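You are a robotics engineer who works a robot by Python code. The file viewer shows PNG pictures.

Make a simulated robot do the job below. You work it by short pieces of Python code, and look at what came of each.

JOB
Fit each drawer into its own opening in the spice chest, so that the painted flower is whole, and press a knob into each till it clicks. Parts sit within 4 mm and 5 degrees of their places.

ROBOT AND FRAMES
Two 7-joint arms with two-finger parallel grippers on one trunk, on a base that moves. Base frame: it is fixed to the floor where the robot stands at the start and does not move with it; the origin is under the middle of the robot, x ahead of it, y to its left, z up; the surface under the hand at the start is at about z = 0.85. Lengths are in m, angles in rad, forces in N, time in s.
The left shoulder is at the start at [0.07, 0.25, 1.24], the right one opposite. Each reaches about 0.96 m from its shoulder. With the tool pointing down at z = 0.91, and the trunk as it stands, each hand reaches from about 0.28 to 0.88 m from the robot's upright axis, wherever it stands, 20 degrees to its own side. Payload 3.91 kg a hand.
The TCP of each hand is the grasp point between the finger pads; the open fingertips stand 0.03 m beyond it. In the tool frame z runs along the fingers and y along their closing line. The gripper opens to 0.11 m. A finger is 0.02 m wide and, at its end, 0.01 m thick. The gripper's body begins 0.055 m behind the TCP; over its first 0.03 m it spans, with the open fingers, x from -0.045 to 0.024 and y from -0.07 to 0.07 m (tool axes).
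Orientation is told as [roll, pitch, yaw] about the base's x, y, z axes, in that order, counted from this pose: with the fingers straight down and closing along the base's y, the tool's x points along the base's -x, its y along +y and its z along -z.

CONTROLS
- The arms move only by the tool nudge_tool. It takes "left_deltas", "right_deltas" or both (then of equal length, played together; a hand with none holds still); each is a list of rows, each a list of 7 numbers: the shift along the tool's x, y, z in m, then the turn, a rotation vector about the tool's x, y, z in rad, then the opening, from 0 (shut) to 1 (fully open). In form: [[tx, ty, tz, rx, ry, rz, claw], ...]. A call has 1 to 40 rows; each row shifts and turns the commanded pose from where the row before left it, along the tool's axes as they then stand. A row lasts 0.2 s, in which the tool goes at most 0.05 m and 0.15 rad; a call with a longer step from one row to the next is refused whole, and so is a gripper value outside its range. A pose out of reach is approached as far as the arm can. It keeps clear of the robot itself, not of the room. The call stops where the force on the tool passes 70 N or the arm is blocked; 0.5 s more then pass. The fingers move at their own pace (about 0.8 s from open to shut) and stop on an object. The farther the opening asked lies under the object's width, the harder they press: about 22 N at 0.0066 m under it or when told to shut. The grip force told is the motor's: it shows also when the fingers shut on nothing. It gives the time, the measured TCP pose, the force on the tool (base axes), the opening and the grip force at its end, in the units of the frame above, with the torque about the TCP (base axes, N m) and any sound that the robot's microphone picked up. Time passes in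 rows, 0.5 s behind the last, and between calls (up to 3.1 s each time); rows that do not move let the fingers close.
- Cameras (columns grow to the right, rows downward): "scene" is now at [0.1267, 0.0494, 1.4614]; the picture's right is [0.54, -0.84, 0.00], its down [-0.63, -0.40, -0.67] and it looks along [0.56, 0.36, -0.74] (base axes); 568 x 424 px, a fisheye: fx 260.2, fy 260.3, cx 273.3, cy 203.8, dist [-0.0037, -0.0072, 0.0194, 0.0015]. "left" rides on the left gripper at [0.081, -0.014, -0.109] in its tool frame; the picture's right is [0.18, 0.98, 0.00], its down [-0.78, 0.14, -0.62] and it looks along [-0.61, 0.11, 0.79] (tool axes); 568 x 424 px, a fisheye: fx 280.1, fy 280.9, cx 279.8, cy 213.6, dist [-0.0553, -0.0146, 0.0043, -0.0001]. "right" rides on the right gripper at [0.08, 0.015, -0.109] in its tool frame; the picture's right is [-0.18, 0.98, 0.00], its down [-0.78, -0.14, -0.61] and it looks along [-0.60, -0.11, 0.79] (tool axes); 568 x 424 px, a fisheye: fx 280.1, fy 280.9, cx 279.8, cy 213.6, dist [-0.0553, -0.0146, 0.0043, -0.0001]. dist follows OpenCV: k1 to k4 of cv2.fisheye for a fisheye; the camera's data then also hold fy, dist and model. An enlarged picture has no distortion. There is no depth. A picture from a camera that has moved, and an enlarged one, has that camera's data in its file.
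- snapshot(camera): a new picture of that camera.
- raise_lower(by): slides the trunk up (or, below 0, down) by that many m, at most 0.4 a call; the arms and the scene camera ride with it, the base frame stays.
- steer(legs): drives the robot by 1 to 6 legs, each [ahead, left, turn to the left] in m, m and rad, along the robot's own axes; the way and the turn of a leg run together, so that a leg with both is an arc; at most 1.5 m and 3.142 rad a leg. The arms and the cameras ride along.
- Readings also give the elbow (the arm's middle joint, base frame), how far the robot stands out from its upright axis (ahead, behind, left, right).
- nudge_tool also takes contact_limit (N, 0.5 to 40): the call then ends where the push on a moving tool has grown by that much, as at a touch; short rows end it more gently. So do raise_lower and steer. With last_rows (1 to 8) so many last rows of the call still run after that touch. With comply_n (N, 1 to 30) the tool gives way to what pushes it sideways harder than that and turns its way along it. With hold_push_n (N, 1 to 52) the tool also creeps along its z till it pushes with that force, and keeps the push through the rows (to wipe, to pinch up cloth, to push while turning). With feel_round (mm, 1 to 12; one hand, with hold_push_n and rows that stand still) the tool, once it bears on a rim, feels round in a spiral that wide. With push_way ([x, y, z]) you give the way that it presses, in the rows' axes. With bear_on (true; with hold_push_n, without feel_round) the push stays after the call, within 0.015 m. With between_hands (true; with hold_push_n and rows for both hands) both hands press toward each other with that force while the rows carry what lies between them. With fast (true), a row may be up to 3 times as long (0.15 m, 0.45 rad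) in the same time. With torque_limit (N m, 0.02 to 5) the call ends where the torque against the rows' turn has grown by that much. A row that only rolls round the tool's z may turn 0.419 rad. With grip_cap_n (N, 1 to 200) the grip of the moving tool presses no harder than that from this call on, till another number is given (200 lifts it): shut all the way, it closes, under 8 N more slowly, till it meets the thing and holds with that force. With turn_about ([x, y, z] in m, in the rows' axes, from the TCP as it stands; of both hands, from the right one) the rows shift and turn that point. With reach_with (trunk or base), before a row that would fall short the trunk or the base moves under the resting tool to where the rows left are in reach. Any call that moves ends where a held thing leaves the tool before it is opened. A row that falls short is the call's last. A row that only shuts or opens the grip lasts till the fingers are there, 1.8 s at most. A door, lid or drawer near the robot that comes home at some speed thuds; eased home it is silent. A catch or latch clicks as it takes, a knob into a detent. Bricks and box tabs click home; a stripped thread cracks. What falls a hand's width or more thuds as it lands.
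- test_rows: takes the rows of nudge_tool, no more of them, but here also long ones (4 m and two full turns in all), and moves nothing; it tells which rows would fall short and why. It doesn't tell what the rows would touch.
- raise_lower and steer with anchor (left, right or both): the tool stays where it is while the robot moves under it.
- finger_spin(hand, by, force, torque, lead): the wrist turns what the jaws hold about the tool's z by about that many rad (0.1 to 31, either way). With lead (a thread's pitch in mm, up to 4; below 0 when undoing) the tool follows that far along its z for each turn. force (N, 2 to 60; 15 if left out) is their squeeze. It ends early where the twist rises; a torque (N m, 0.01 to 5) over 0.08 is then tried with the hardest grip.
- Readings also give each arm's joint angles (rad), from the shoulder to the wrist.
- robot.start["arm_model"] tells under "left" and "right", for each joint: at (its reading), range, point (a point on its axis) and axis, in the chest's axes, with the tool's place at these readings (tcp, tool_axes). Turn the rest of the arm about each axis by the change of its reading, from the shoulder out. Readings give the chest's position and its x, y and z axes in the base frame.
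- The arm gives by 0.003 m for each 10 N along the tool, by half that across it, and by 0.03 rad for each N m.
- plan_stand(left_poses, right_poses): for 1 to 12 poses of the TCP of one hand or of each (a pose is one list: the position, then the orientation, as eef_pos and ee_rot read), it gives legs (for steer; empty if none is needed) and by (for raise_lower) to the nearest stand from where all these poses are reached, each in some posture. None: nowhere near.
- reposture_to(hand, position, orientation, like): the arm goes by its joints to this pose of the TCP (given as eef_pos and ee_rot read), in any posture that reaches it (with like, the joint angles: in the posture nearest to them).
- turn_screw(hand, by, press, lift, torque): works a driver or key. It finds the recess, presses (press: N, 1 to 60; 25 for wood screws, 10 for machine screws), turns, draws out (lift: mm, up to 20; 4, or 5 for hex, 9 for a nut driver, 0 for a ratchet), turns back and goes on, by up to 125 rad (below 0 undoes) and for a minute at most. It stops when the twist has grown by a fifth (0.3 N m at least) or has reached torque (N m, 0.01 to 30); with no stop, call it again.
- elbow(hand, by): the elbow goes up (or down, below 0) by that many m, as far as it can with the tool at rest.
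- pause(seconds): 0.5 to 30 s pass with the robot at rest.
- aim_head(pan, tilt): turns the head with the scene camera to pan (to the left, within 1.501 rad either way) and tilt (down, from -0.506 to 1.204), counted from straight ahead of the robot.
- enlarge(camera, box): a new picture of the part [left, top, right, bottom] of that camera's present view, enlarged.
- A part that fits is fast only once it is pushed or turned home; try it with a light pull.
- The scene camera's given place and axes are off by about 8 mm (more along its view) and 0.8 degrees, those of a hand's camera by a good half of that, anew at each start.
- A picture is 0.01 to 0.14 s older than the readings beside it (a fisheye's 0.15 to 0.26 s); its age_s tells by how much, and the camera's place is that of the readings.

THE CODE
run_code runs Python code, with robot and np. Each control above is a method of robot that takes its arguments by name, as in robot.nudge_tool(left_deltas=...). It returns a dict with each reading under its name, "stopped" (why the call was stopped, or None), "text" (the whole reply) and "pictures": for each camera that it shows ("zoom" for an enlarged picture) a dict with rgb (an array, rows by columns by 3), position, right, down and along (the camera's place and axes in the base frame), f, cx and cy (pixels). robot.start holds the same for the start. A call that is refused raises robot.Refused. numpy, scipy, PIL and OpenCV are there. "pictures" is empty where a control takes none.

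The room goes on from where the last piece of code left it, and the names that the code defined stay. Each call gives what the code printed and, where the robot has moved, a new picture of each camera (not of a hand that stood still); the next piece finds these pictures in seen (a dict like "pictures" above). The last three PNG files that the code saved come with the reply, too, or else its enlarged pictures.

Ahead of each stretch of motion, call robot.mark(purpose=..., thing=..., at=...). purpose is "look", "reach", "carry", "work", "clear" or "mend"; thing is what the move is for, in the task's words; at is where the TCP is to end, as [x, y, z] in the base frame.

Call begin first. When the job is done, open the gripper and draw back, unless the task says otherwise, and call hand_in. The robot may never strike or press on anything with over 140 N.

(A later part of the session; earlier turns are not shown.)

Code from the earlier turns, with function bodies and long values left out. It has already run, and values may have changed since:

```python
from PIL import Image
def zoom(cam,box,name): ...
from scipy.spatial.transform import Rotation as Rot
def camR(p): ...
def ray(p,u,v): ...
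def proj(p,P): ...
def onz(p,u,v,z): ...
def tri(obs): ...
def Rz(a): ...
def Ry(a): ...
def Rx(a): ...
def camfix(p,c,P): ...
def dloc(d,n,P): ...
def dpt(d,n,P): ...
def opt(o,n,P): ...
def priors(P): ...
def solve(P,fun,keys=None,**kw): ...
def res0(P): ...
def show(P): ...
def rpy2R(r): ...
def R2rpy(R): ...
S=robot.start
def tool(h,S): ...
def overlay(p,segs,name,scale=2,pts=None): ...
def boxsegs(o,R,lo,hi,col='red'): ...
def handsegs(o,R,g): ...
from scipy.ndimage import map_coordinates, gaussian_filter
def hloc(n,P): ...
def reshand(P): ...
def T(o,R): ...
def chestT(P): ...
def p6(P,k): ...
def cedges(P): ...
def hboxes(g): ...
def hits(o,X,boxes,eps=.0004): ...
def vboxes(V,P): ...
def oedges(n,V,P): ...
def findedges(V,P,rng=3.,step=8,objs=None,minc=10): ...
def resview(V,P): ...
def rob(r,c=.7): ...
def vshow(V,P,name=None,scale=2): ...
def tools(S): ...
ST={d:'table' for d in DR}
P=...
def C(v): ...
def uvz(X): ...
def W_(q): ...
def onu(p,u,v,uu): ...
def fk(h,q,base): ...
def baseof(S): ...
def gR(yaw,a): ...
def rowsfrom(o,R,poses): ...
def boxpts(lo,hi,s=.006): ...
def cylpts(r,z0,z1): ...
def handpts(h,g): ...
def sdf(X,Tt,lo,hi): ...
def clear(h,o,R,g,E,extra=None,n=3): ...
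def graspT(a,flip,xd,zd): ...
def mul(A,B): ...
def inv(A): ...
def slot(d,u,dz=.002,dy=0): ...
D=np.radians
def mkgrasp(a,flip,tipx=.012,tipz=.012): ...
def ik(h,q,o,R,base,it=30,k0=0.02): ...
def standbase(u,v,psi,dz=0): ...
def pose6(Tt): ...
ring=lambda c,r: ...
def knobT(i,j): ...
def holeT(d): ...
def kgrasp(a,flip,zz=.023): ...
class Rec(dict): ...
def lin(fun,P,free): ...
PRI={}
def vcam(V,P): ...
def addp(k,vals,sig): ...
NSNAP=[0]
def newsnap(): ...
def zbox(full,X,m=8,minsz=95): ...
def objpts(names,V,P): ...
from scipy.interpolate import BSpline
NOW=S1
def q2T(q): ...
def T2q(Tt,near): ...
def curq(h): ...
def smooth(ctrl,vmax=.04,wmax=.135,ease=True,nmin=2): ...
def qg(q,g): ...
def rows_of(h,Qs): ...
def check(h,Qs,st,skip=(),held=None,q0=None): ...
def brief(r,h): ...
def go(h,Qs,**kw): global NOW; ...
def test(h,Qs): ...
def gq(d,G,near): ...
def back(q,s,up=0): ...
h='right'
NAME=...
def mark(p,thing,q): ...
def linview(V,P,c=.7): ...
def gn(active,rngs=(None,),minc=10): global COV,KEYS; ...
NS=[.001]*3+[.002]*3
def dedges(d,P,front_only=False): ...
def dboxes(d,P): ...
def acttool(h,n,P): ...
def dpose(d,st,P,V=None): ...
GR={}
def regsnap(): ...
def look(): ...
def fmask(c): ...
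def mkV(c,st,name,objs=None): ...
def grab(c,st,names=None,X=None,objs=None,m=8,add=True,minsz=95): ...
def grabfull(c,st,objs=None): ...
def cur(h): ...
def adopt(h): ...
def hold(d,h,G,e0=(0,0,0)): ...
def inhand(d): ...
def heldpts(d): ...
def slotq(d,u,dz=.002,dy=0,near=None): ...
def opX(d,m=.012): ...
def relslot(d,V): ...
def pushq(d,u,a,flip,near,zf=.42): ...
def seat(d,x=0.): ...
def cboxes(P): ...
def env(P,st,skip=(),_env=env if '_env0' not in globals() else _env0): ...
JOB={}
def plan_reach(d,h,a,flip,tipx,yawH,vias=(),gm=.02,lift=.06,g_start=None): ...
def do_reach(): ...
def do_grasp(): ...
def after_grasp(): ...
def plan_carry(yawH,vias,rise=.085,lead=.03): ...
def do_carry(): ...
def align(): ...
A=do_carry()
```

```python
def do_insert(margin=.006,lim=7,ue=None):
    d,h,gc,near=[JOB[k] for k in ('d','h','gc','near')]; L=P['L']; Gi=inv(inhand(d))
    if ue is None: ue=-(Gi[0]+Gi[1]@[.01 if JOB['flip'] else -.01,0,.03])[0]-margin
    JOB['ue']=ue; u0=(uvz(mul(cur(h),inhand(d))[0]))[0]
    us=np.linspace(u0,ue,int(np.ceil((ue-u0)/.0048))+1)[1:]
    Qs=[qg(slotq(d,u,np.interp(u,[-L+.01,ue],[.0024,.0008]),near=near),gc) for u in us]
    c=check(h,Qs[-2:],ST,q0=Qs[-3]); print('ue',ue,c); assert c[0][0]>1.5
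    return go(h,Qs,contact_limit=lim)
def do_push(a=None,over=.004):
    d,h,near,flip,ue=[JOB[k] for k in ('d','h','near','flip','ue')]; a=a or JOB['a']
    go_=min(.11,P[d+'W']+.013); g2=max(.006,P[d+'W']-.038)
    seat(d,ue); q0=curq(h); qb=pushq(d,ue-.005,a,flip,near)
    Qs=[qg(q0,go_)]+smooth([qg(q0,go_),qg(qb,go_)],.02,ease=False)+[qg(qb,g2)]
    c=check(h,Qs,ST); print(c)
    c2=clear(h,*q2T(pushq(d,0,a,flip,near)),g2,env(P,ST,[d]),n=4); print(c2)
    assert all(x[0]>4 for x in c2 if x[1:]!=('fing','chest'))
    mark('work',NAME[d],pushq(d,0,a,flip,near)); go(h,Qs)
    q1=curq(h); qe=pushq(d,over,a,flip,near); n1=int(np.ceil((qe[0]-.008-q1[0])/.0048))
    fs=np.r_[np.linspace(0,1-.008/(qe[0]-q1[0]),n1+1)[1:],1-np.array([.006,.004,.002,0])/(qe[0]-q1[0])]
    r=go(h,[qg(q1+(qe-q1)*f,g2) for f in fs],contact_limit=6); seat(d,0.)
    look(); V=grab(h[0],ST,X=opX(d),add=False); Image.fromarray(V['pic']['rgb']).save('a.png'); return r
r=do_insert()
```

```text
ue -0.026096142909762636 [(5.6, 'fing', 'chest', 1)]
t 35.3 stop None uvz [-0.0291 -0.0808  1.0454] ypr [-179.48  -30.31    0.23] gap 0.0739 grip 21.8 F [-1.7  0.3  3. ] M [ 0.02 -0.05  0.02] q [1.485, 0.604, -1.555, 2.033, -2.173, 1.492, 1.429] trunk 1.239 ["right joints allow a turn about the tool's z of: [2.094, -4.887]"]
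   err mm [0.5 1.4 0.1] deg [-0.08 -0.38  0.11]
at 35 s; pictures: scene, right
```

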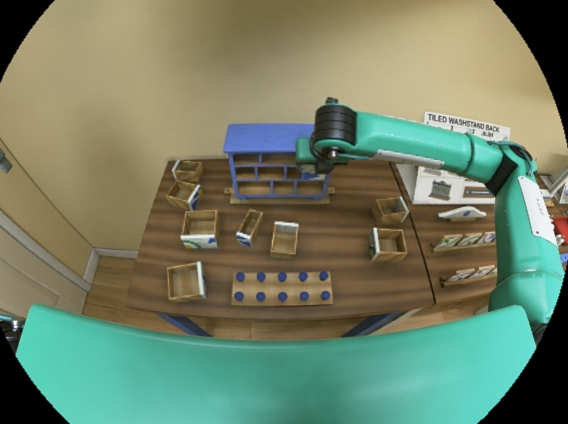

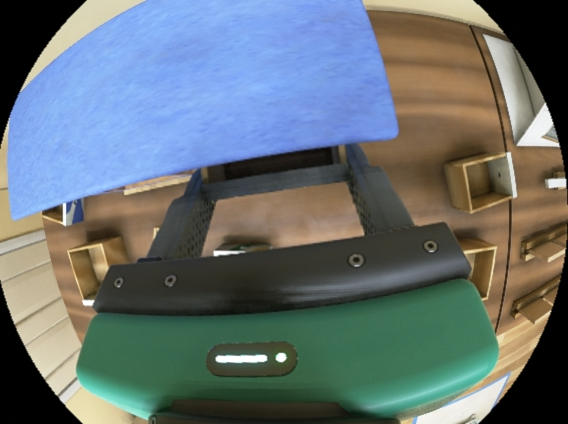

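```python
r=do_push(33)
plan_reach('I','right',38,1,.014,-83,[(-.08,-.085,1.047,0),(-.09,-.30,1.03,.6)]); print(np.array(JOB['Qs'])[:,:4])
```

```text
[(4.6, 'fing', 'J', 3), (5.0, 'fing', 'chest', 0)]
[(-0.4, 'fing', 'chest'), (8.5, 'fing', 'top'), (19.6, 'fing', 'G'), (41.9, 'body', 'top')]
t 37.2 stop None uvz [-0.0548 -0.0847  1.0394] ypr [-180.05  -32.37   -0.17] gap 0.0366 grip 0.1 F [ 0.3 -0.1  0.5] M [-0.01  0.02 -0.01] q [1.466, 0.621, -1.566, 2.122, -2.239, 1.522, 1.504] trunk 1.239 ["right joints allow a turn about the tool's z of: [2.094, -5.061]"]
   err mm [ 0.6 -2.7 -1.6] deg [-0.05  0.63 -0.17]
t 39.9 stop stopped in row 10 (right hand): the force on the tool changed by as much as was asked; the commanded pose now lies on the row's line, as far along as the tool got uvz [-0.0238 -0.0807  1.0413] ypr [-180.    -33.12    0.  ] gap 0.0366 grip 0.1 F [-1.2  0.3 -0.3] M [-0.    0.04 -0.02] q [1.466, 0.6, -1.569, 2.039, -2.25, 1.484, 1.457] trunk 1.2443 ["right joints allow a turn about the tool's z of: [2.269, -4.887]", "stopped in row 10 (right hand): the force on the tool changed by as much as was asked; the commanded pose now lies on the row's line, as far along as the tool got"]
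   err mm [-3.5  1.3  0.3] deg [ 0.   -0.12  0.  ]
15 rows [(15.9, 'fing', 'I', 13), (24.3, 'fing', 'chest', 0), (41.1, 'fing', 'top', 1)]
 grasp [(15.2, 'body', 'easel'), (19.4, 'motor', 'easel'), (27.5, 'fing', 'easel')]
every row is in reach
[[-0.0388 -0.084   1.0426 -3.1312]
 [-0.0624 -0.1031  1.0436 -3.0499]
 [-0.0758 -0.1318  1.0426 -2.9194]
 [-0.082  -0.1599  1.0409 -2.7889]
 [-0.0848 -0.1878  1.0389 -2.6583]
 [-0.0855 -0.2148  1.0359 -2.5278]
 [-0.0847 -0.2399  1.0307 -2.3973]
 [-0.0825 -0.2631  1.0236 -2.2668]
 [-0.0791 -0.2846  1.0148 -2.1362]
 [-0.0746 -0.3048  1.0043 -2.0057]
 [-0.0691 -0.3235  0.9925 -1.8752]
 [-0.0627 -0.3411  0.9793 -1.7447]
 [-0.0553 -0.3575  0.9649 -1.6141]
 [-0.0489 -0.3699  0.9526 -1.5097]
 [-0.0455 -0.3758  0.9461 -1.4575]]
at 40 s; pictures: scene, right, a.png
```

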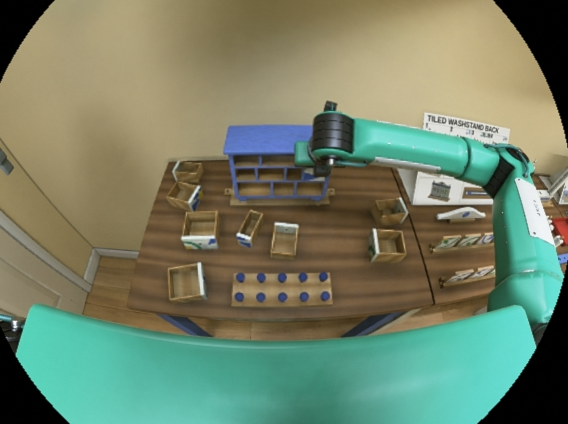

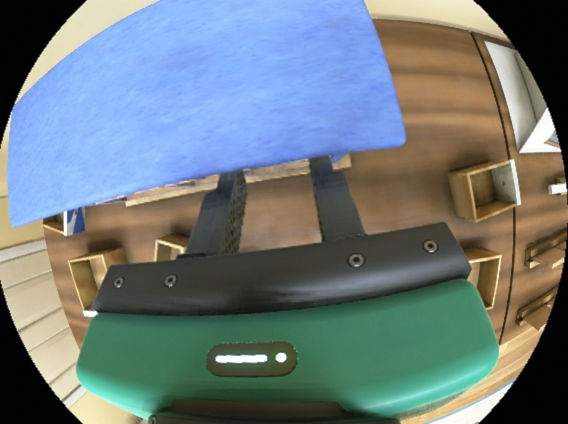

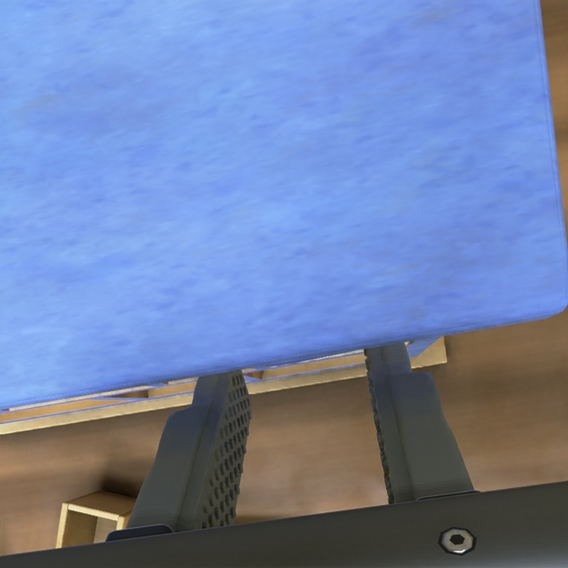

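```python
for u,v in [(440,410),(420,505),(80,495),(110,430)]: print(uvz(onz(C('easel'),u,v,.86)))
for u,v in [(512,222),(508,250),(518,272),(522,290)]: print(uvz(onz(camfix(S['pictures']['scene'],'s',P),u,v,.87)))
q=NOW['right_joint angles']
for x in JOB['Qs']+[JOB['qG']]: q,e,pts=ik('right',q,*q2T(x),baseof(NOW),8,.002)
print(q.round(2),e,uvz(pts[3]),uvz(pts[5]))
```

```text
[ 0.0525 -0.958   0.86  ]
[-0.1099 -0.8422  0.86  ]
[-0.1652 -0.4525  0.86  ]
[-0.0585 -0.5144  0.86  ]
[ 0.0189 -0.9368  0.87  ]
[-0.1208 -0.8414  0.87  ]
[-0.2095 -0.8552  0.87  ]
[-0.2773 -0.8463  0.87  ]
[ 1.22  1.11 -1.62  1.43 -0.96  1.14 -1.65] 1.0265561896278251e-07 [-0.3623 -0.5855  1.1761] [-0.0323 -0.492   1.0359]
at 40 s; pictures: none, as the robot has not moved
```

```python
A=do_reach(); vshow(A[1],P,'a.png')
V=grab('s',ST,['chest'],add=False); Image.fromarray(V['pic']['rgb']).save('b.png')
```

```text
t 43.3 stop None uvz [-0.0461 -0.3777  0.9466] ypr [-83.68 -38.1   -0.06] gap 0.0777 grip 0.0 F [-1.1 -0.2  0.4] M [0.02 0.02 0.01] q [1.293, 1.171, -1.581, 1.511, -0.969, 1.215, -1.564] trunk 1.2449 ["right joints allow a turn about the tool's z of: [4.887, -1.396]"]
   err mm [-0.6 -1.9  0.5] deg [-0.17 -0.1  -0.06]
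[('r:I', 121, 0.57), ('r:full', 187, 0.38)]
actual-reading [-0.   1.9  1.  -2.8 -1.1 -0.8]  actual-cam [ 0.5  1.5  1.9 -4.1  0.4 -1.2]
at 43 s; pictures: scene, right, a.png, b.png
```

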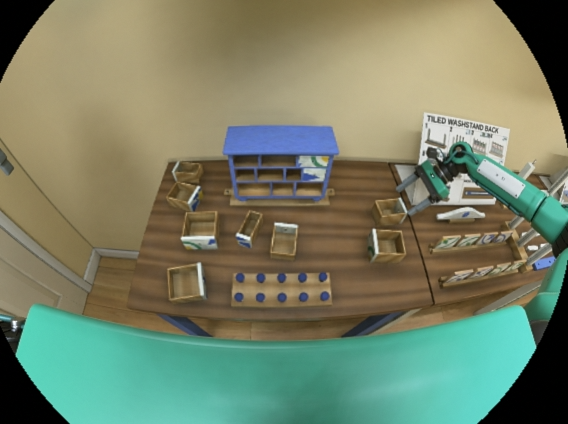

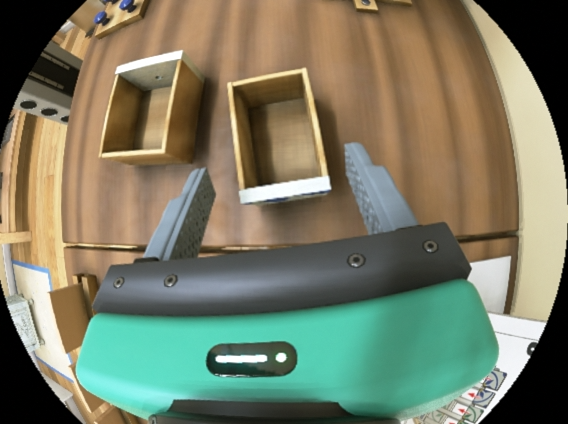

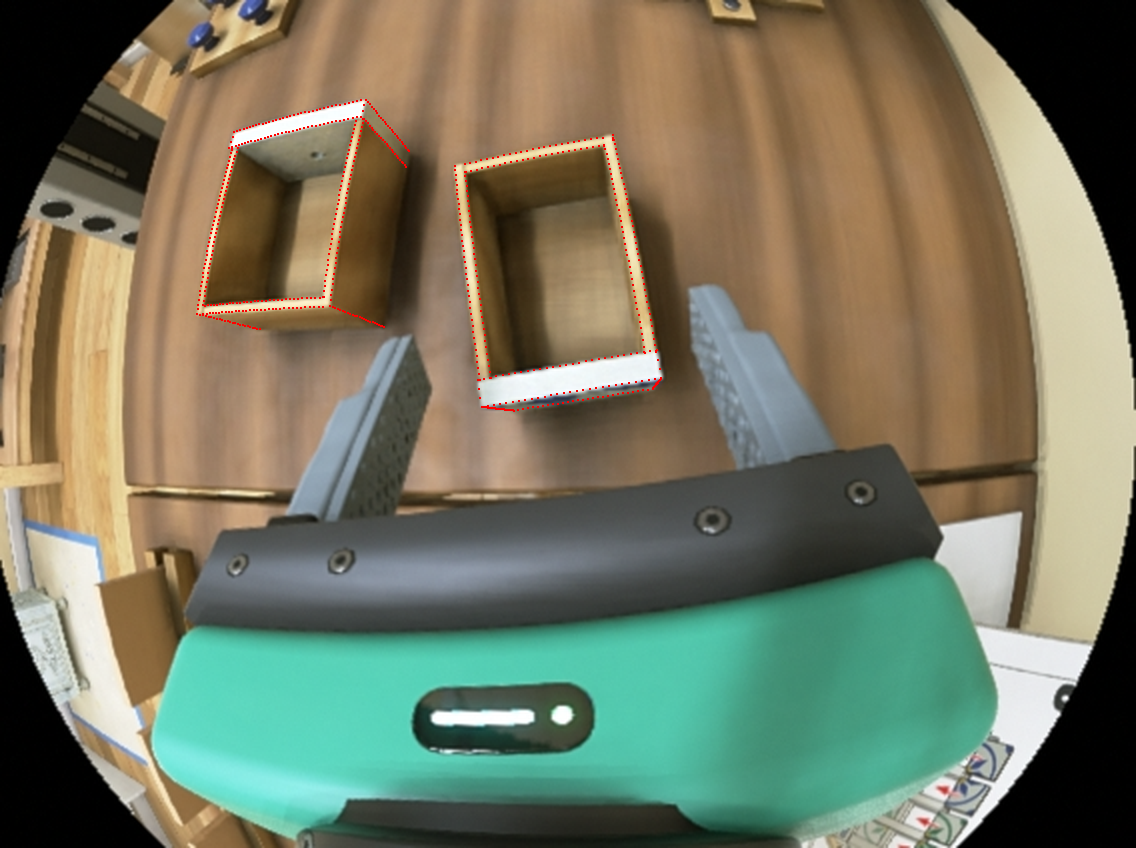

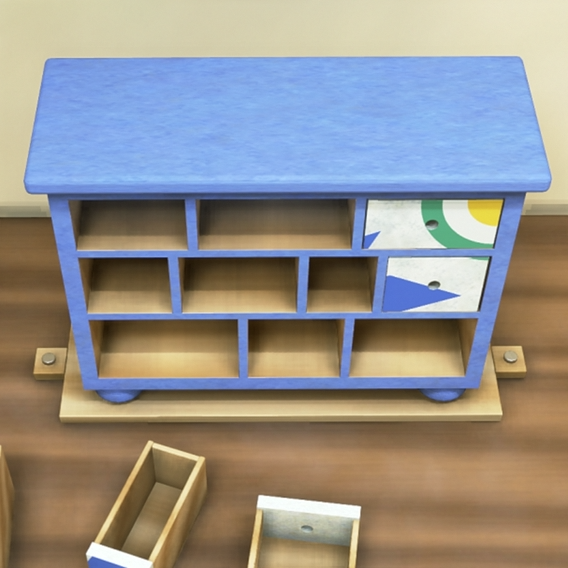

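```python
A=do_grasp(); vshow(A[0],P,'a.png',1)
plan_carry(-180,[(-.11,-.25,1.0,.45),(-.13,-.03,.96,.97)],lead=.02); print(np.array(JOB['Qs'])[:,:4])
```

```text
[(9.6, 'fing', 'I', 1)]
t 45.7 stop None uvz [-0.0447 -0.3776  0.8828] ypr [-83.1  -37.64   0.23] gap 0.0583 grip 22.4 F [ 0.7 -0.2  0. ] M [-0.02 -0.01  0.  ] q [1.192, 1.114, -1.588, 1.431, -0.977, 1.145, -1.653] trunk 1.2449 ["right joints allow a turn about the tool's z of: [4.887, -1.396]"]
   err mm [ 0.8 -1.4 -2.6] deg [0.36 0.36 0.23]
[('r:I', 152, 0.57), ('r:full', 228, 0.32)]
actual-reading [-0.1  0.6  0.4 -1.2 -1.4 -3.2]  actual-cam [ 0.  -0.5 -0.1 -1.1 -1.1 -1.4]
in hand [ 1.6  0.2  2.2  1.5 -2.3  3.7]
16 rows [(7.0, 'held', 'F', 15), (16.5, 'body', 'easel', 0), (21.8, 'held', 'chest', 10), (22.1, 'held', 'G', 10)]
every row is in reach
[[-0.0449 -0.3763  0.8991 -1.455 ]
 [-0.0479 -0.3705  0.9302 -1.4899]
 [-0.0575 -0.3519  0.9627 -1.6018]
 [-0.0691 -0.3294  0.9785 -1.7364]
 [-0.0806 -0.3069  0.9856 -1.871 ]
 [-0.0908 -0.2827  0.9894 -2.0056]
 [-0.0995 -0.2565  0.991  -2.1402]
 [-0.1067 -0.2284  0.9907 -2.2748]
 [-0.1125 -0.1984  0.9884 -2.4094]
 [-0.1171 -0.1668  0.9844 -2.5439]
 [-0.1206 -0.1337  0.9788 -2.6786]
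 [-0.1235 -0.0998  0.9721 -2.8131]
 [-0.1262 -0.0656  0.9639 -2.9477]
 [-0.1281 -0.0302  0.9514 -3.082 ]
 [-0.1205 -0.0106  0.9297 -3.1384]
 [-0.1056 -0.0082  0.9258 -3.1441]]
at 46 s; pictures: scene, right, a.png
```

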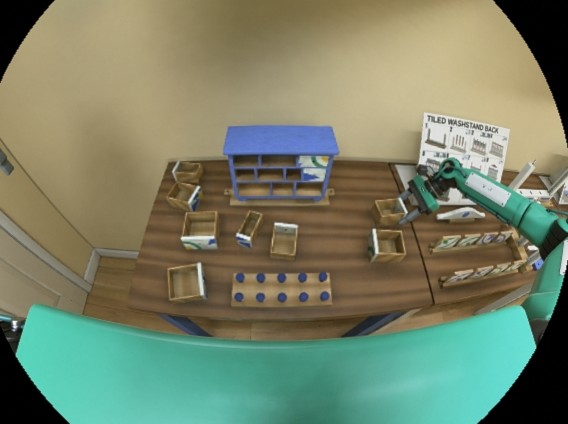

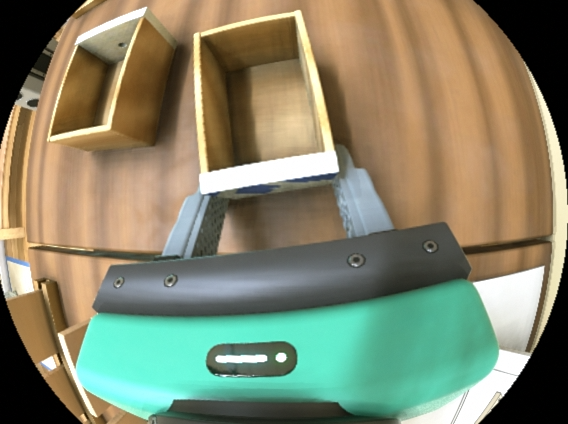

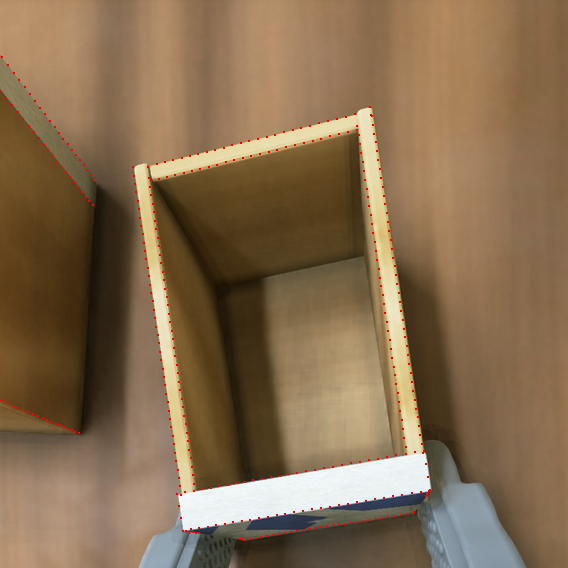

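```python
plan_carry(-180,[(-.11,-.25,.995,.45),(-.135,-.05,.95,.97)],lead=.025)
A=do_carry(); vshow(A[1],P,'a.png')
```

```text
17 rows [(7.0, 'held', 'F', 16), (16.3, 'body', 'easel', 0), (24.6, 'held', 'chest', 10), (25.6, 'held', 'G', 11)]
every row is in reach
t 49.5 stop None uvz [-0.1068 -0.0074  0.9289] ypr [-180.15  -37.93   -0.17] gap 0.0583 grip 21.6 F [ 0.9 -0.8 -0.6] M [-0.03  0.03 -0.04] q [1.121, 0.415, -1.604, 2.096, -2.697, 1.648, 1.641] trunk 1.2439 ["right joints allow a turn about the tool's z of: [1.571, -5.585]"]
   err mm [-1.2  0.8  3.1] deg [-0.   -0.06 -0.28]
[('r:I', 200, 0.77), ('r:X', 146, 0.85), ('r:full', 362, 0.52)]
actual-reading [-2.3 -1.3  1.2 16.  -0.4  5.9]  actual-cam [-2.9 -2.   1.9 14.2 -3.3  4.1]
in hand [ 1.2  0.3  2.4  5.  -0.   4. ]
front [-103.9   -0.5    6.5] back [-14.3   1.    6.4] rpy [0.16 0.05 0.96]
at 49 s; pictures: scene, right, a.png
```

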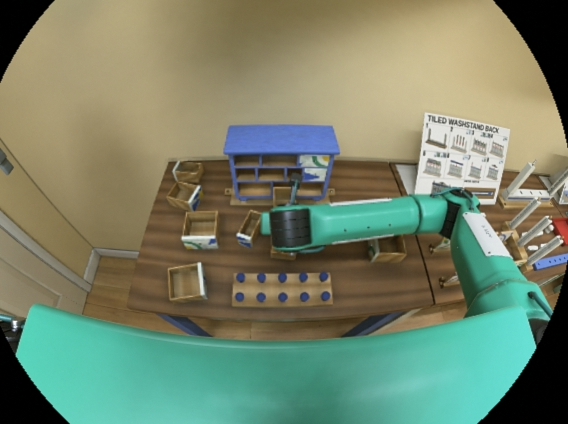

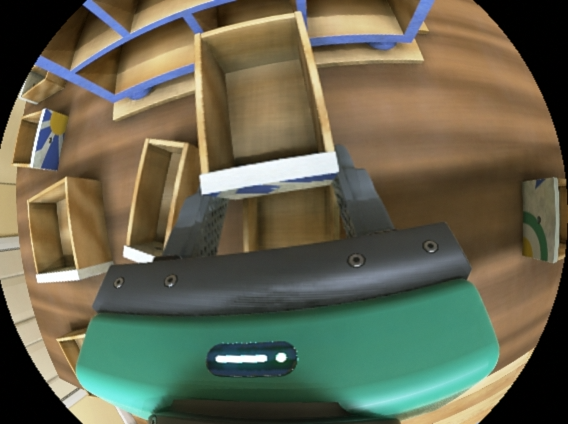

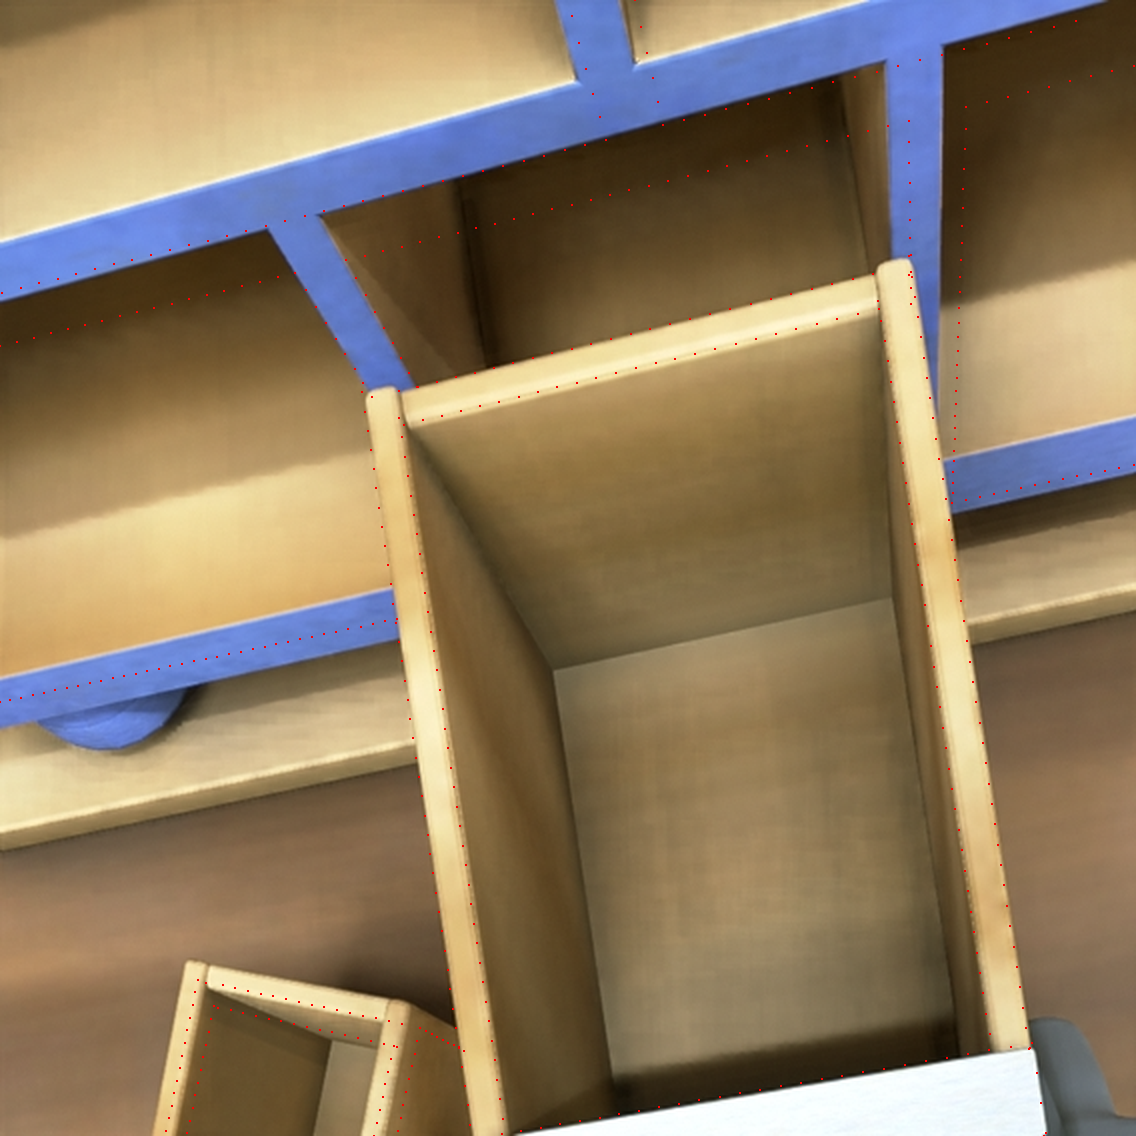

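```python
INW=np.array([[0,0,1],[0,0,-1],[0,-1,0],[0,1,0]]*10+[[0,1,0],[0,-1,0]],float)
def findedges(V,P,rng=3.,step=8,objs=None,minc=10):
    p=vcam(V,P); im=V['pic']['rgb'].astype(float); hh,ww=im.shape[:2]; B=vboxes(V,P); out={}
    if p.get('model')=='fisheye': rng=min(rng,6); step=5
    for n in objs or V.get('objs') or ['chest']+[d for d,s in V['st'].items() if s]:
        E=oedges(n,V,P); I=[];F=[]
        ok=(((E-p['position'])@p['along'])>.02).all(1)
        a=proj(p,E[:,0]);b=proj(p,E[:,1]);ln=np.linalg.norm(a-b,axis=1)
        for i in range(len(E)):
            if not ok[i]: continue
            m=int(min(ln[i]/step,14))
            if m>=1: I+=[i]*m;F+=list(.1+.8*(np.arange(m)+.5)/m)
        if not I: continue
        I=np.array(I);F=np.array(F);X=E[I,0]+(E[I,1]-E[I,0])*F[:,None]
        u=proj(p,X);t=proj(p,X+(E[I,1]-E[I,0])*1e-3)-u;t/=np.linalg.norm(t,axis=1)[:,None];nn=np.c_[-t[:,1],t[:,0]]
        ok=(u[:,0]>8)&(u[:,0]<ww-9)&(u[:,1]>8)&(u[:,1]<hh-9)&~hits(p['position'],X,B)
        if V.get('mask'): ok&=V['mask'](u)
        if n=='chest':
            sg=((proj(p,X+.003*INW[I]@chestT(P)[1].T)-u)*nn).sum(1); ok&=np.abs(sg)>1.2; nn=nn*np.sign(sg)[:,None]
        if not ok.any(): continue
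        I,F,u,t,nn=I[ok],F[ok],u[ok],t[ok],nn[ok]
        ss=np.arange(-rng-1.5,rng+1.51,.25); aa=np.arange(-2,2.1,1)
        G=u[:,None,None]+ss[None,:,None,None]*nn[:,None,None]+aa[None,None,:,None]*t[:,None,None]
        prof=np.stack([map_coordinates(im[...,c],[G[...,1],G[...,0]],order=1,mode='nearest').mean(2) for c in range(3)],-1)
        dg=prof[:,6:]-prof[:,:-6]; g=np.linalg.norm(dg,axis=2)
        if n=='chest':
            pre=prof[:,:-6]; g=g*((dg[...,0]-dg[...,2])>.25*g)*((pre[...,2]-pre[...,0])>-15)
        g=gaussian_filter(g,(0,1.5)); s2=ss[3:-3]
        sc=g*np.exp(-.5*(s2/(1.5*rng))**2); pk=np.zeros_like(g,bool); pk[:,1:-1]=(g[:,1:-1]>g[:,:-2])&(g[:,1:-1]>=g[:,2:])
        j=np.argmax(sc*pk,1); r=np.arange(len(j)); good=pk[r,j]&(g[r,j]>minc); j=np.clip(j,1,len(s2)-2)
        den=g[r,j-1]-2*g[r,j]+g[r,j+1]; off=s2[j]+.25*.5*(g[r,j-1]-g[r,j+1])/np.where(den==0,-1,den)
        if good.sum()>2: out[n]=dict(I=I[good],F=F[good],u=(u+off[:,None]*nn)[good],n=nn[good],w=np.minimum(1,g[r,j]/40)[good])
    V['m']=out
def register(A):
    for V in A: V.pop('lin',None)
    gn([],[None]); full=[V for V in A if V['pic'].get('model')=='fisheye']
    gn(full,[6,6,4]); return gn(A,[8,5,3,2.5,2.5])
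def align():
    d,h=JOB['d'],JOB['h']; look(); c=h[0]
    A=[grab(c,ST,[d],m=12),grab(c,ST,X=opX(d)),grabfull(c,ST)]
    print(register(A)); adopt(h); print('in hand',(p6(P,ST[d][2])*1e3).round(1)); relslot(d,A[0]); return A
print(register(A)); adopt(h); print('in hand',(p6(P,ST['I'][2])*1e3).round(1)); relslot('I',A[0]); vshow(A[1],P,'a.png')
```

```text
[('r:I', 277, 0.38), ('r:X', 219, 0.33), ('r:full', 500, 0.2)]
actual-reading [-6.1 -1.5  0.   1.5  4.   2.4]  actual-cam [-6.7 -2.1  0.7 -0.3  1.1  0.6]
in hand [0.9 0.3 2.3 5.4 0.4 2.3]
front [-108.4   -0.5    5.1] back [-18.8  -0.3   4.6] rpy [0.33 0.32 0.14]
at 49 s; pictures: a.png
```

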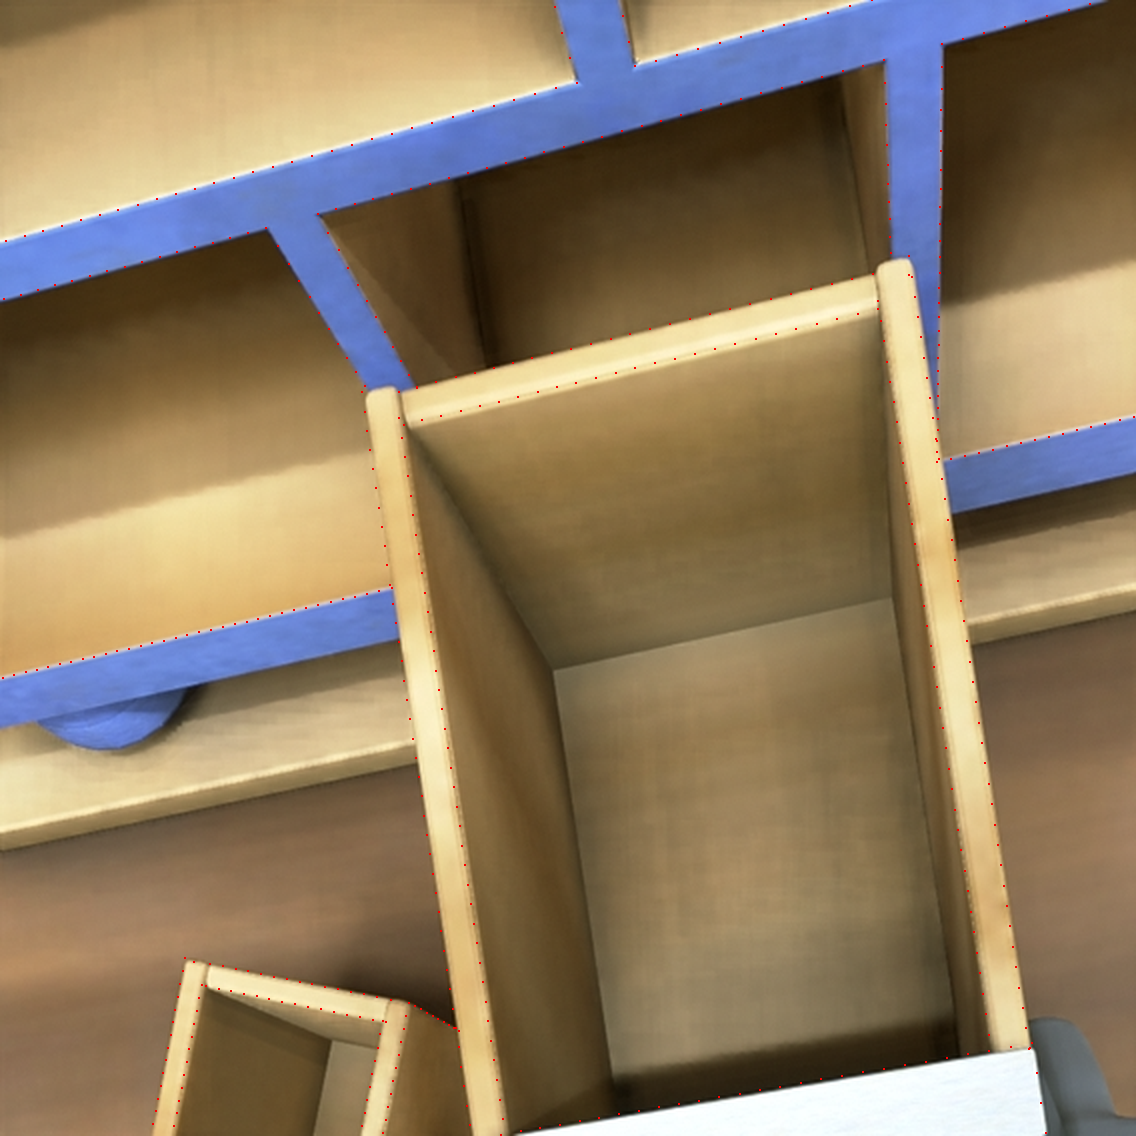

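```python
for i in range(6):
    kk='n%dr_%d'%(NSNAP[0],i); PRI[kk]=(PRI[kk][0],PRI[kk][1]*6)
NOW=robot.pause(seconds=.5); brief(NOW,h)
A=align(); vshow(A[1],P,'a.png',1)
```

```text
t 50.0 stop None uvz [-0.1065 -0.0064  0.9284] ypr [-180.43  -37.64   -0.11] gap 0.0583 grip 22.1 F [-0.6 -0.1 -1.2] M [ 0.01  0.03 -0.01] q [1.121, 0.412, -1.602, 2.093, -2.693, 1.653, 1.642] trunk 1.2438 []
[('r:I', 293, 0.32), ('r:X', 220, 0.35), ('r:full', 536, 0.2)]
actual-reading [-1.  -1.1  0.3  7.4 -1.8 -1.1]  actual-cam [-1.1  0.4  0.5  7.9 -0.3 -0.3]
in hand [1.3 0.3 2.  4.8 0.1 3.3]
front [-101.3    1.     4.9] back [-11.7   1.4   4.5] rpy [0.42 0.26 0.26]
at 50 s; pictures: scene, a.png
```

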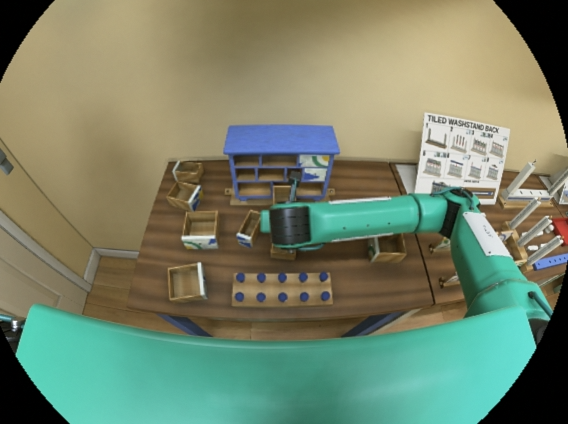

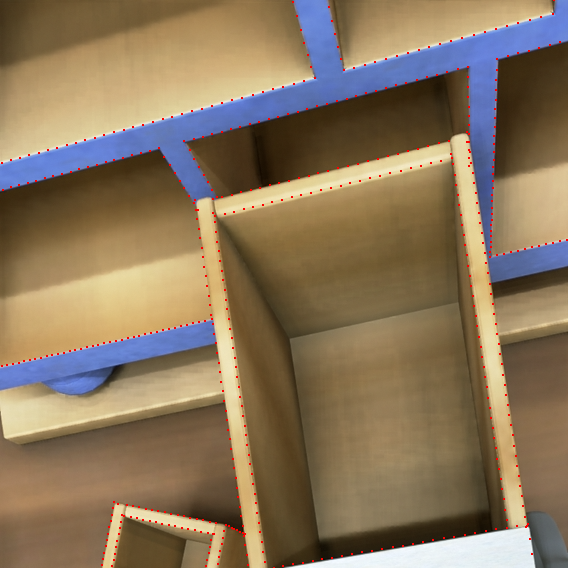

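```python
for n in range(2,NSNAP[0]):
    for i in range(6): kk='n%dr_%d'%(n,i); PRI[kk]=(PRI[kk][0],NS[i]*4)
print(gn(A,[2.5,2.5])); adopt(h); relslot('I',A[0]); print(p6(P,'r')*1e3,P['zt'])
def do_reach():
    d,h=JOB['d'],JOB['h']; mark('reach',NAME[d],JOB['qG']); go(h,JOB['Qs']+JOB['Qs'][-1:]*2); look()
    A=[grab(h[0],ST,[d],m=14),grabfull(h[0],ST)]; print(register(A)); adopt(h); return A
def do_carry():
    d,h=JOB['d'],JOB['h']; mark('carry',NAME[d],slotq(d,-.027,near=JOB['near'])); go(h,JOB['Qs']+JOB['Qs'][-1:]*2); return align()
def do_insert(margin=.006,lim=7,ue=None):
    d,h,gc,near=[JOB[k] for k in ('d','h','gc','near')]; L=P['L']; Gi=inv(inhand(d))
    if ue is None: ue=-(Gi[0]+Gi[1]@[.01 if JOB['flip'] else -.01,0,.03])[0]-margin
    JOB['ue']=ue; u0=(uvz(mul(cur(h),inhand(d))[0]))[0]
    us=np.linspace(u0,ue,int(np.ceil((ue-u0)/.0048))+1)[1:]
    Qs=[qg(slotq(d,u,np.interp(u,[-L+.01,ue],[.0024,.0013]),near=near),gc) for u in us]
    c=check(h,Qs[-2:],ST,q0=Qs[-3]); print('ue',ue,c); assert c[0][0]>1.5
    return go(h,Qs,contact_limit=lim)
r=do_insert()
```

```text
[('r:I', 294, 0.31), ('r:X', 221, 0.33), ('r:full', 532, 0.19)]
actual-reading [-1.  -1.1 -0.   5.5 -0.4 -0.1]  actual-cam [-1.1  0.3  0.1  6.1  1.1  0.7]
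front [-101.3    0.9    5. ] back [-11.7   1.4   4.6] rpy [0.38 0.27 0.26]
[ 1.7349  3.0009  3.9388 -0.0696 -2.8128  2.1581] 0.8484094623111228
ue -0.026018441239596506 [(5.8, 'fing', 'chest', 1)]
t 51.4 stop stopped in row 5 (right hand): the force on the tool changed by as much as was asked; the commanded pose now lies on the row's line, as far along as the tool got uvz [-0.0964 -0.0086  0.9253] ypr [-180.38  -38.16   -0.17] gap 0.0583 grip 22.2 F [-0.3  0.6 -0.3] M [ 0.03  0.04 -0.01] q [1.119, 0.417, -1.6, 2.068, -2.702, 1.627, 1.627] trunk 1.2438 ["right joints allow a turn about the tool's z of: [1.571, -5.585]", "stopped in row 5 (right hand): the force on the tool changed by as much as was asked; the commanded pose now lies on the row's line, as far along as the tool got"]
   err mm [-64.1  -0.3   0.7] deg [-0.29 -0.22 -0.54]
at 51 s; pictures: scene, right
```

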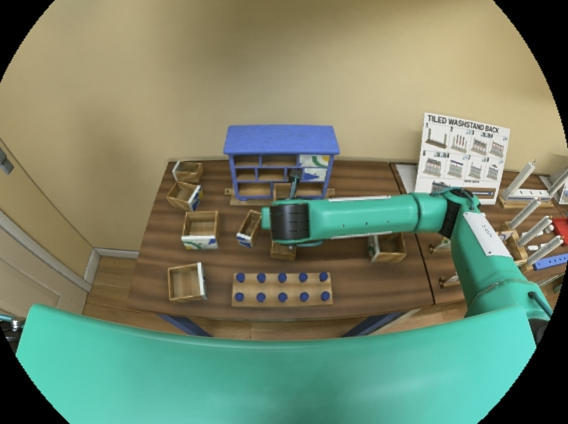

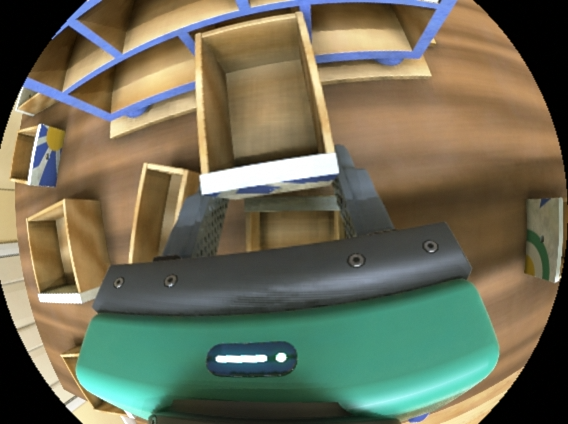

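```python
def rehold(d,h):
    G=inv(inhand(d)); k='g%s%d_'%(d,len(GR)); GR[k]=G; addp(k,[0]*6,[.001,.0005,.001,.003,.02,.015]); ST[d]=('hand',h,k); return k
NOW=robot.pause(seconds=.5); brief(NOW,h); rehold('I',h)
A=align(); vshow(A[1],P,'a.png')
V=grab('s',ST,X=opX('I'),add=False); Image.fromarray(V['pic']['rgb']).resize((1136,1136),Image.LANCZOS).save('b.png')
```

```text
t 51.9 stop None uvz [-0.0965 -0.0088  0.9255] ypr [-180.5   -38.22    0.06] gap 0.0583 grip 22.2 F [-0.1  1.  -0.1] M [ 0.   -0.02  0.  ] q [1.119, 0.417, -1.6, 2.068, -2.702, 1.628, 1.628] trunk 1.2438 []
[('r:I', 291, 0.28), ('r:X', 226, 0.28), ('r:full', 550, 0.22)]
actual-reading [ 0.4 -0.7 -0.4 -0.8  3.2 -0.8]  actual-cam [-0.6  0.4 -0.  -1.5  1.1  0.8]
in hand [-0.2 -0.1 -0.  -1.  -1.8 -7.3]
front [-89.8  -1.2   1.7] back [-0.3 -2.2  2. ] rpy [ 0.22 -0.19 -0.67]
at 52 s; pictures: scene, a.png, b.png
```

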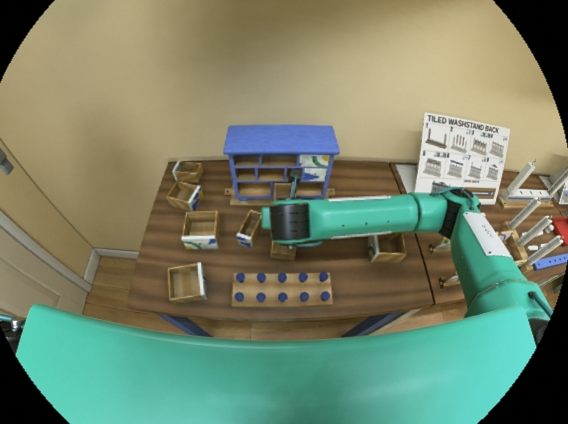

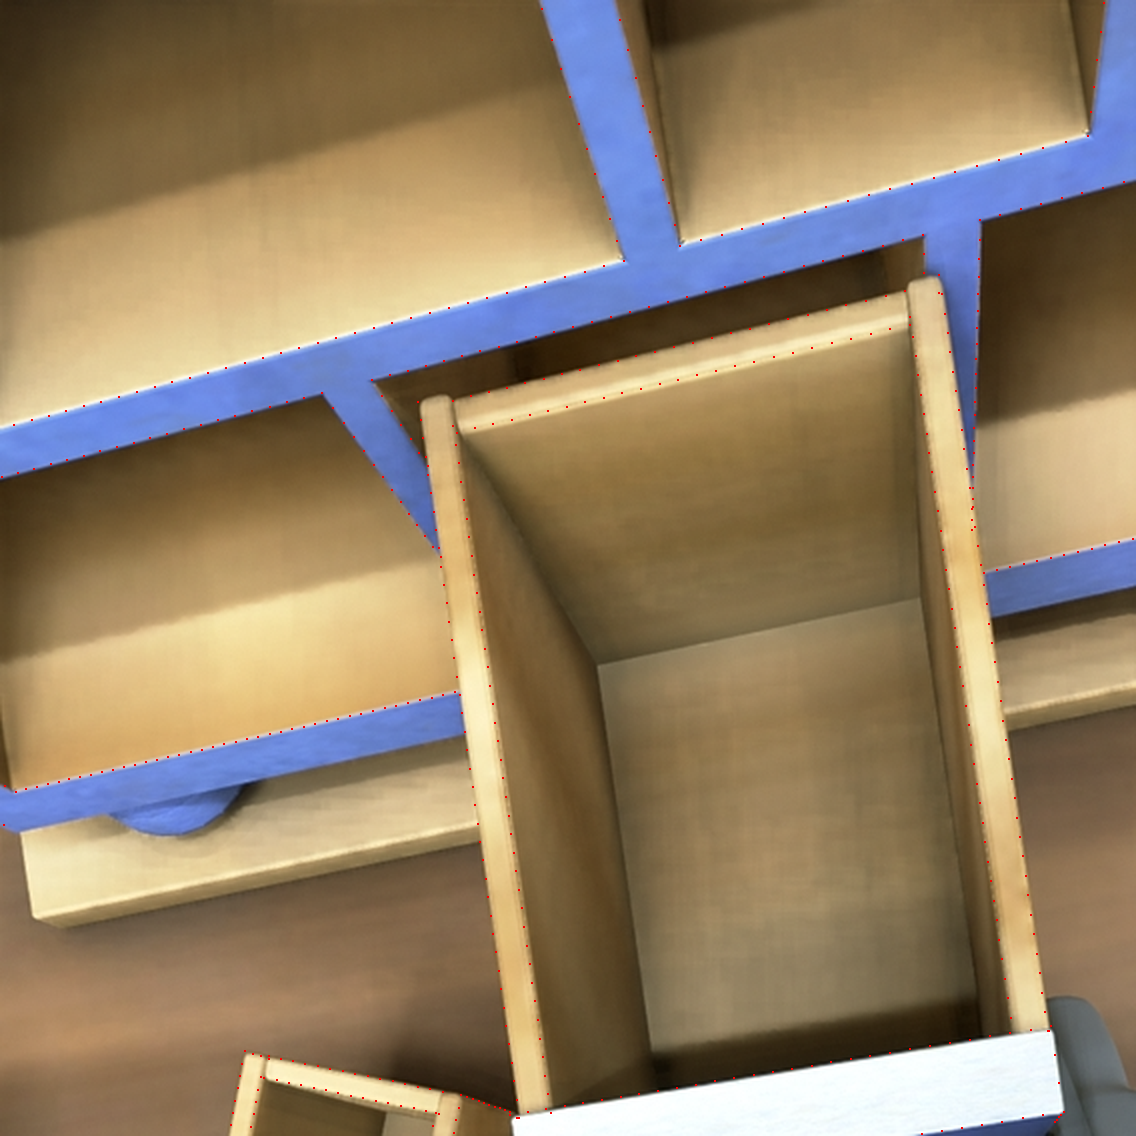

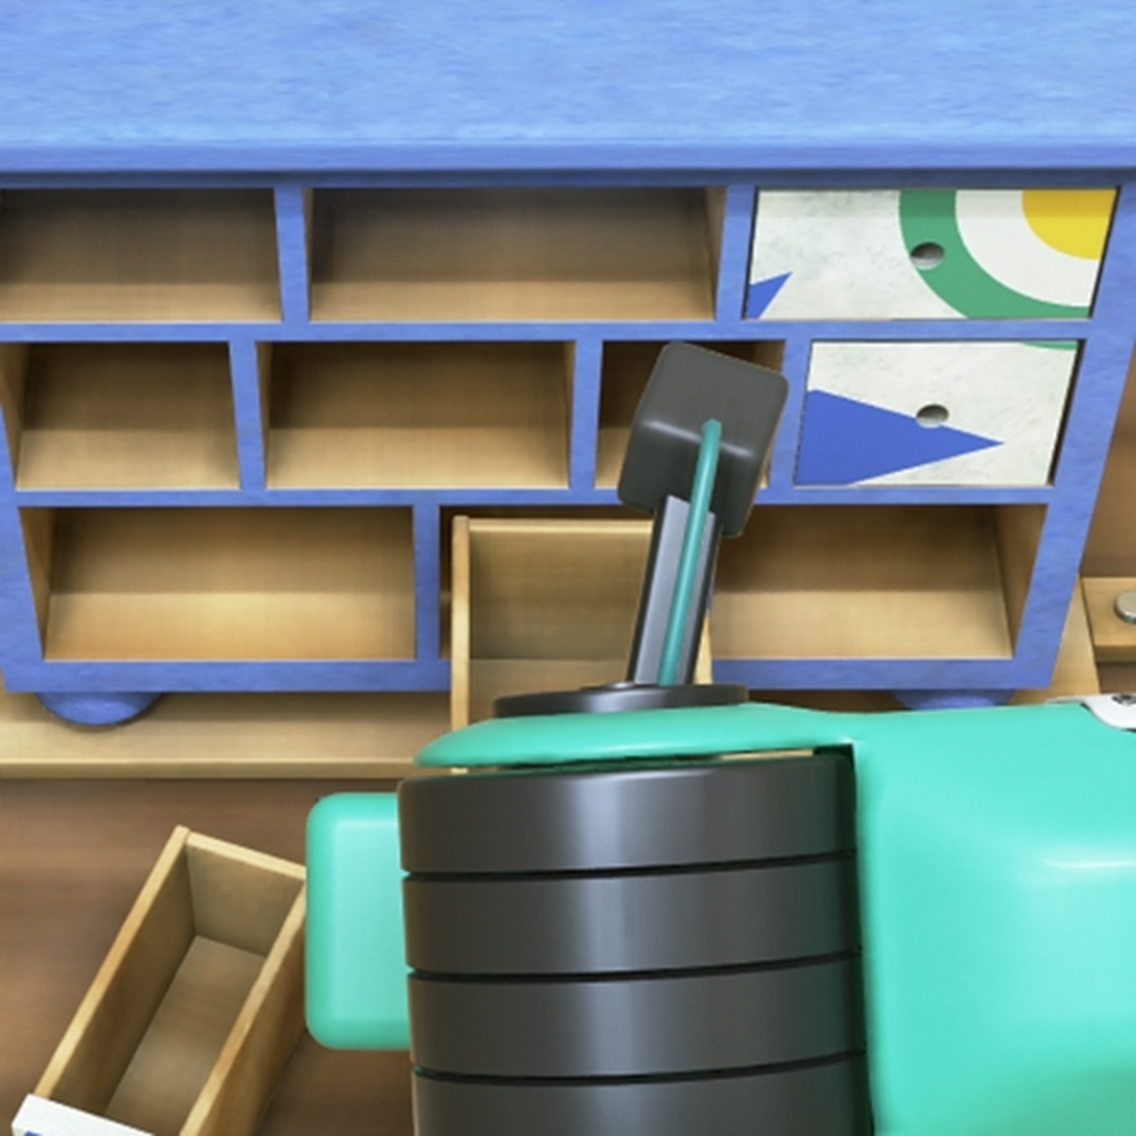

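```python
def smooth(ctrl,vmax=.04,wmax=.135,ease=True,nmin=2,tail=(.85,.6,.35,.12),head=(.3,.7)):
    Cc=np.array(ctrl,float); k=min(2,len(Cc)-1); n=len(Cc)
    sp=BSpline(np.r_[[0]*k,np.linspace(0,1,n-k+1),[1]*k],Cc,k); s=np.linspace(0,1,300); Q=sp(s)
    Rs=Rot.from_euler('ZYX',Q[:,3:6]*[1,-1,1]); dw=(Rs[:-1].inv()*Rs[1:]).magnitude(); dp=np.linalg.norm(np.diff(Q[:,:3],axis=0),axis=1)
    c=np.r_[0,np.cumsum(np.maximum(np.maximum(dp/vmax,dw/wmax),1e-6))]
    if ease: w=np.r_[head,np.ones(max(0,int(np.ceil(c[-1]-sum(head)-sum(tail))))),tail]
    else: w=np.ones(max(nmin,int(np.ceil(c[-1]))))
    tt=np.cumsum(w)/w.sum()*c[-1]
    return list(sp(np.interp(tt,c,s)))
d='I'; gc=JOB['gc']; near=JOB['near']; L=P['L']
mark('mend',NAME[d],slotq(d,-.026,near=near))
q0=curq(h); qa=slotq(d,-L-.0025,.0024,near=near)
Qs=[qg(q0+[-.002,0,0,0,0,0],gc),qg((q0+qa)/2+[-.001,0,0,0,0,0],gc),qg(qa,gc)]
go(h,Qs+Qs[-1:]*3); A=align()
```

```text
t 53.2 stop None uvz [-0.0974 -0.008   0.9257] ypr [-179.48  -38.04    0.69] gap 0.0583 grip 21.9 F [ 0.1  0.9 -1.1] M [-0.01 -0.01  0.  ] q [1.121, 0.414, -1.604, 2.07, -2.7, 1.634, 1.62] trunk 1.2438 ["right joints allow a turn about the tool's z of: [1.571, -5.585]"]
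   err mm [ 0.8  0.3 -0.1] deg [ 0.24 -0.2   0.4 ]
[('r:I', 285, 0.27), ('r:X', 227, 0.28), ('r:full', 544, 0.21)]
actual-reading [-0.5 -0.5 -0.5 -1.9  1.9 -0.1]  actual-cam [-0.1  0.3 -0.  -1.8 -0.   0.4]
in hand [-0.2 -0.1 -0.  -1.5 -1.5 -7.6]
front [-91.9  -0.5   1.7] back [-2.3 -0.7  1.9] rpy [-0.34 -0.08 -0.15]
at 53 s; pictures: scene, 183_zoom.png, 184_zoom.png
```

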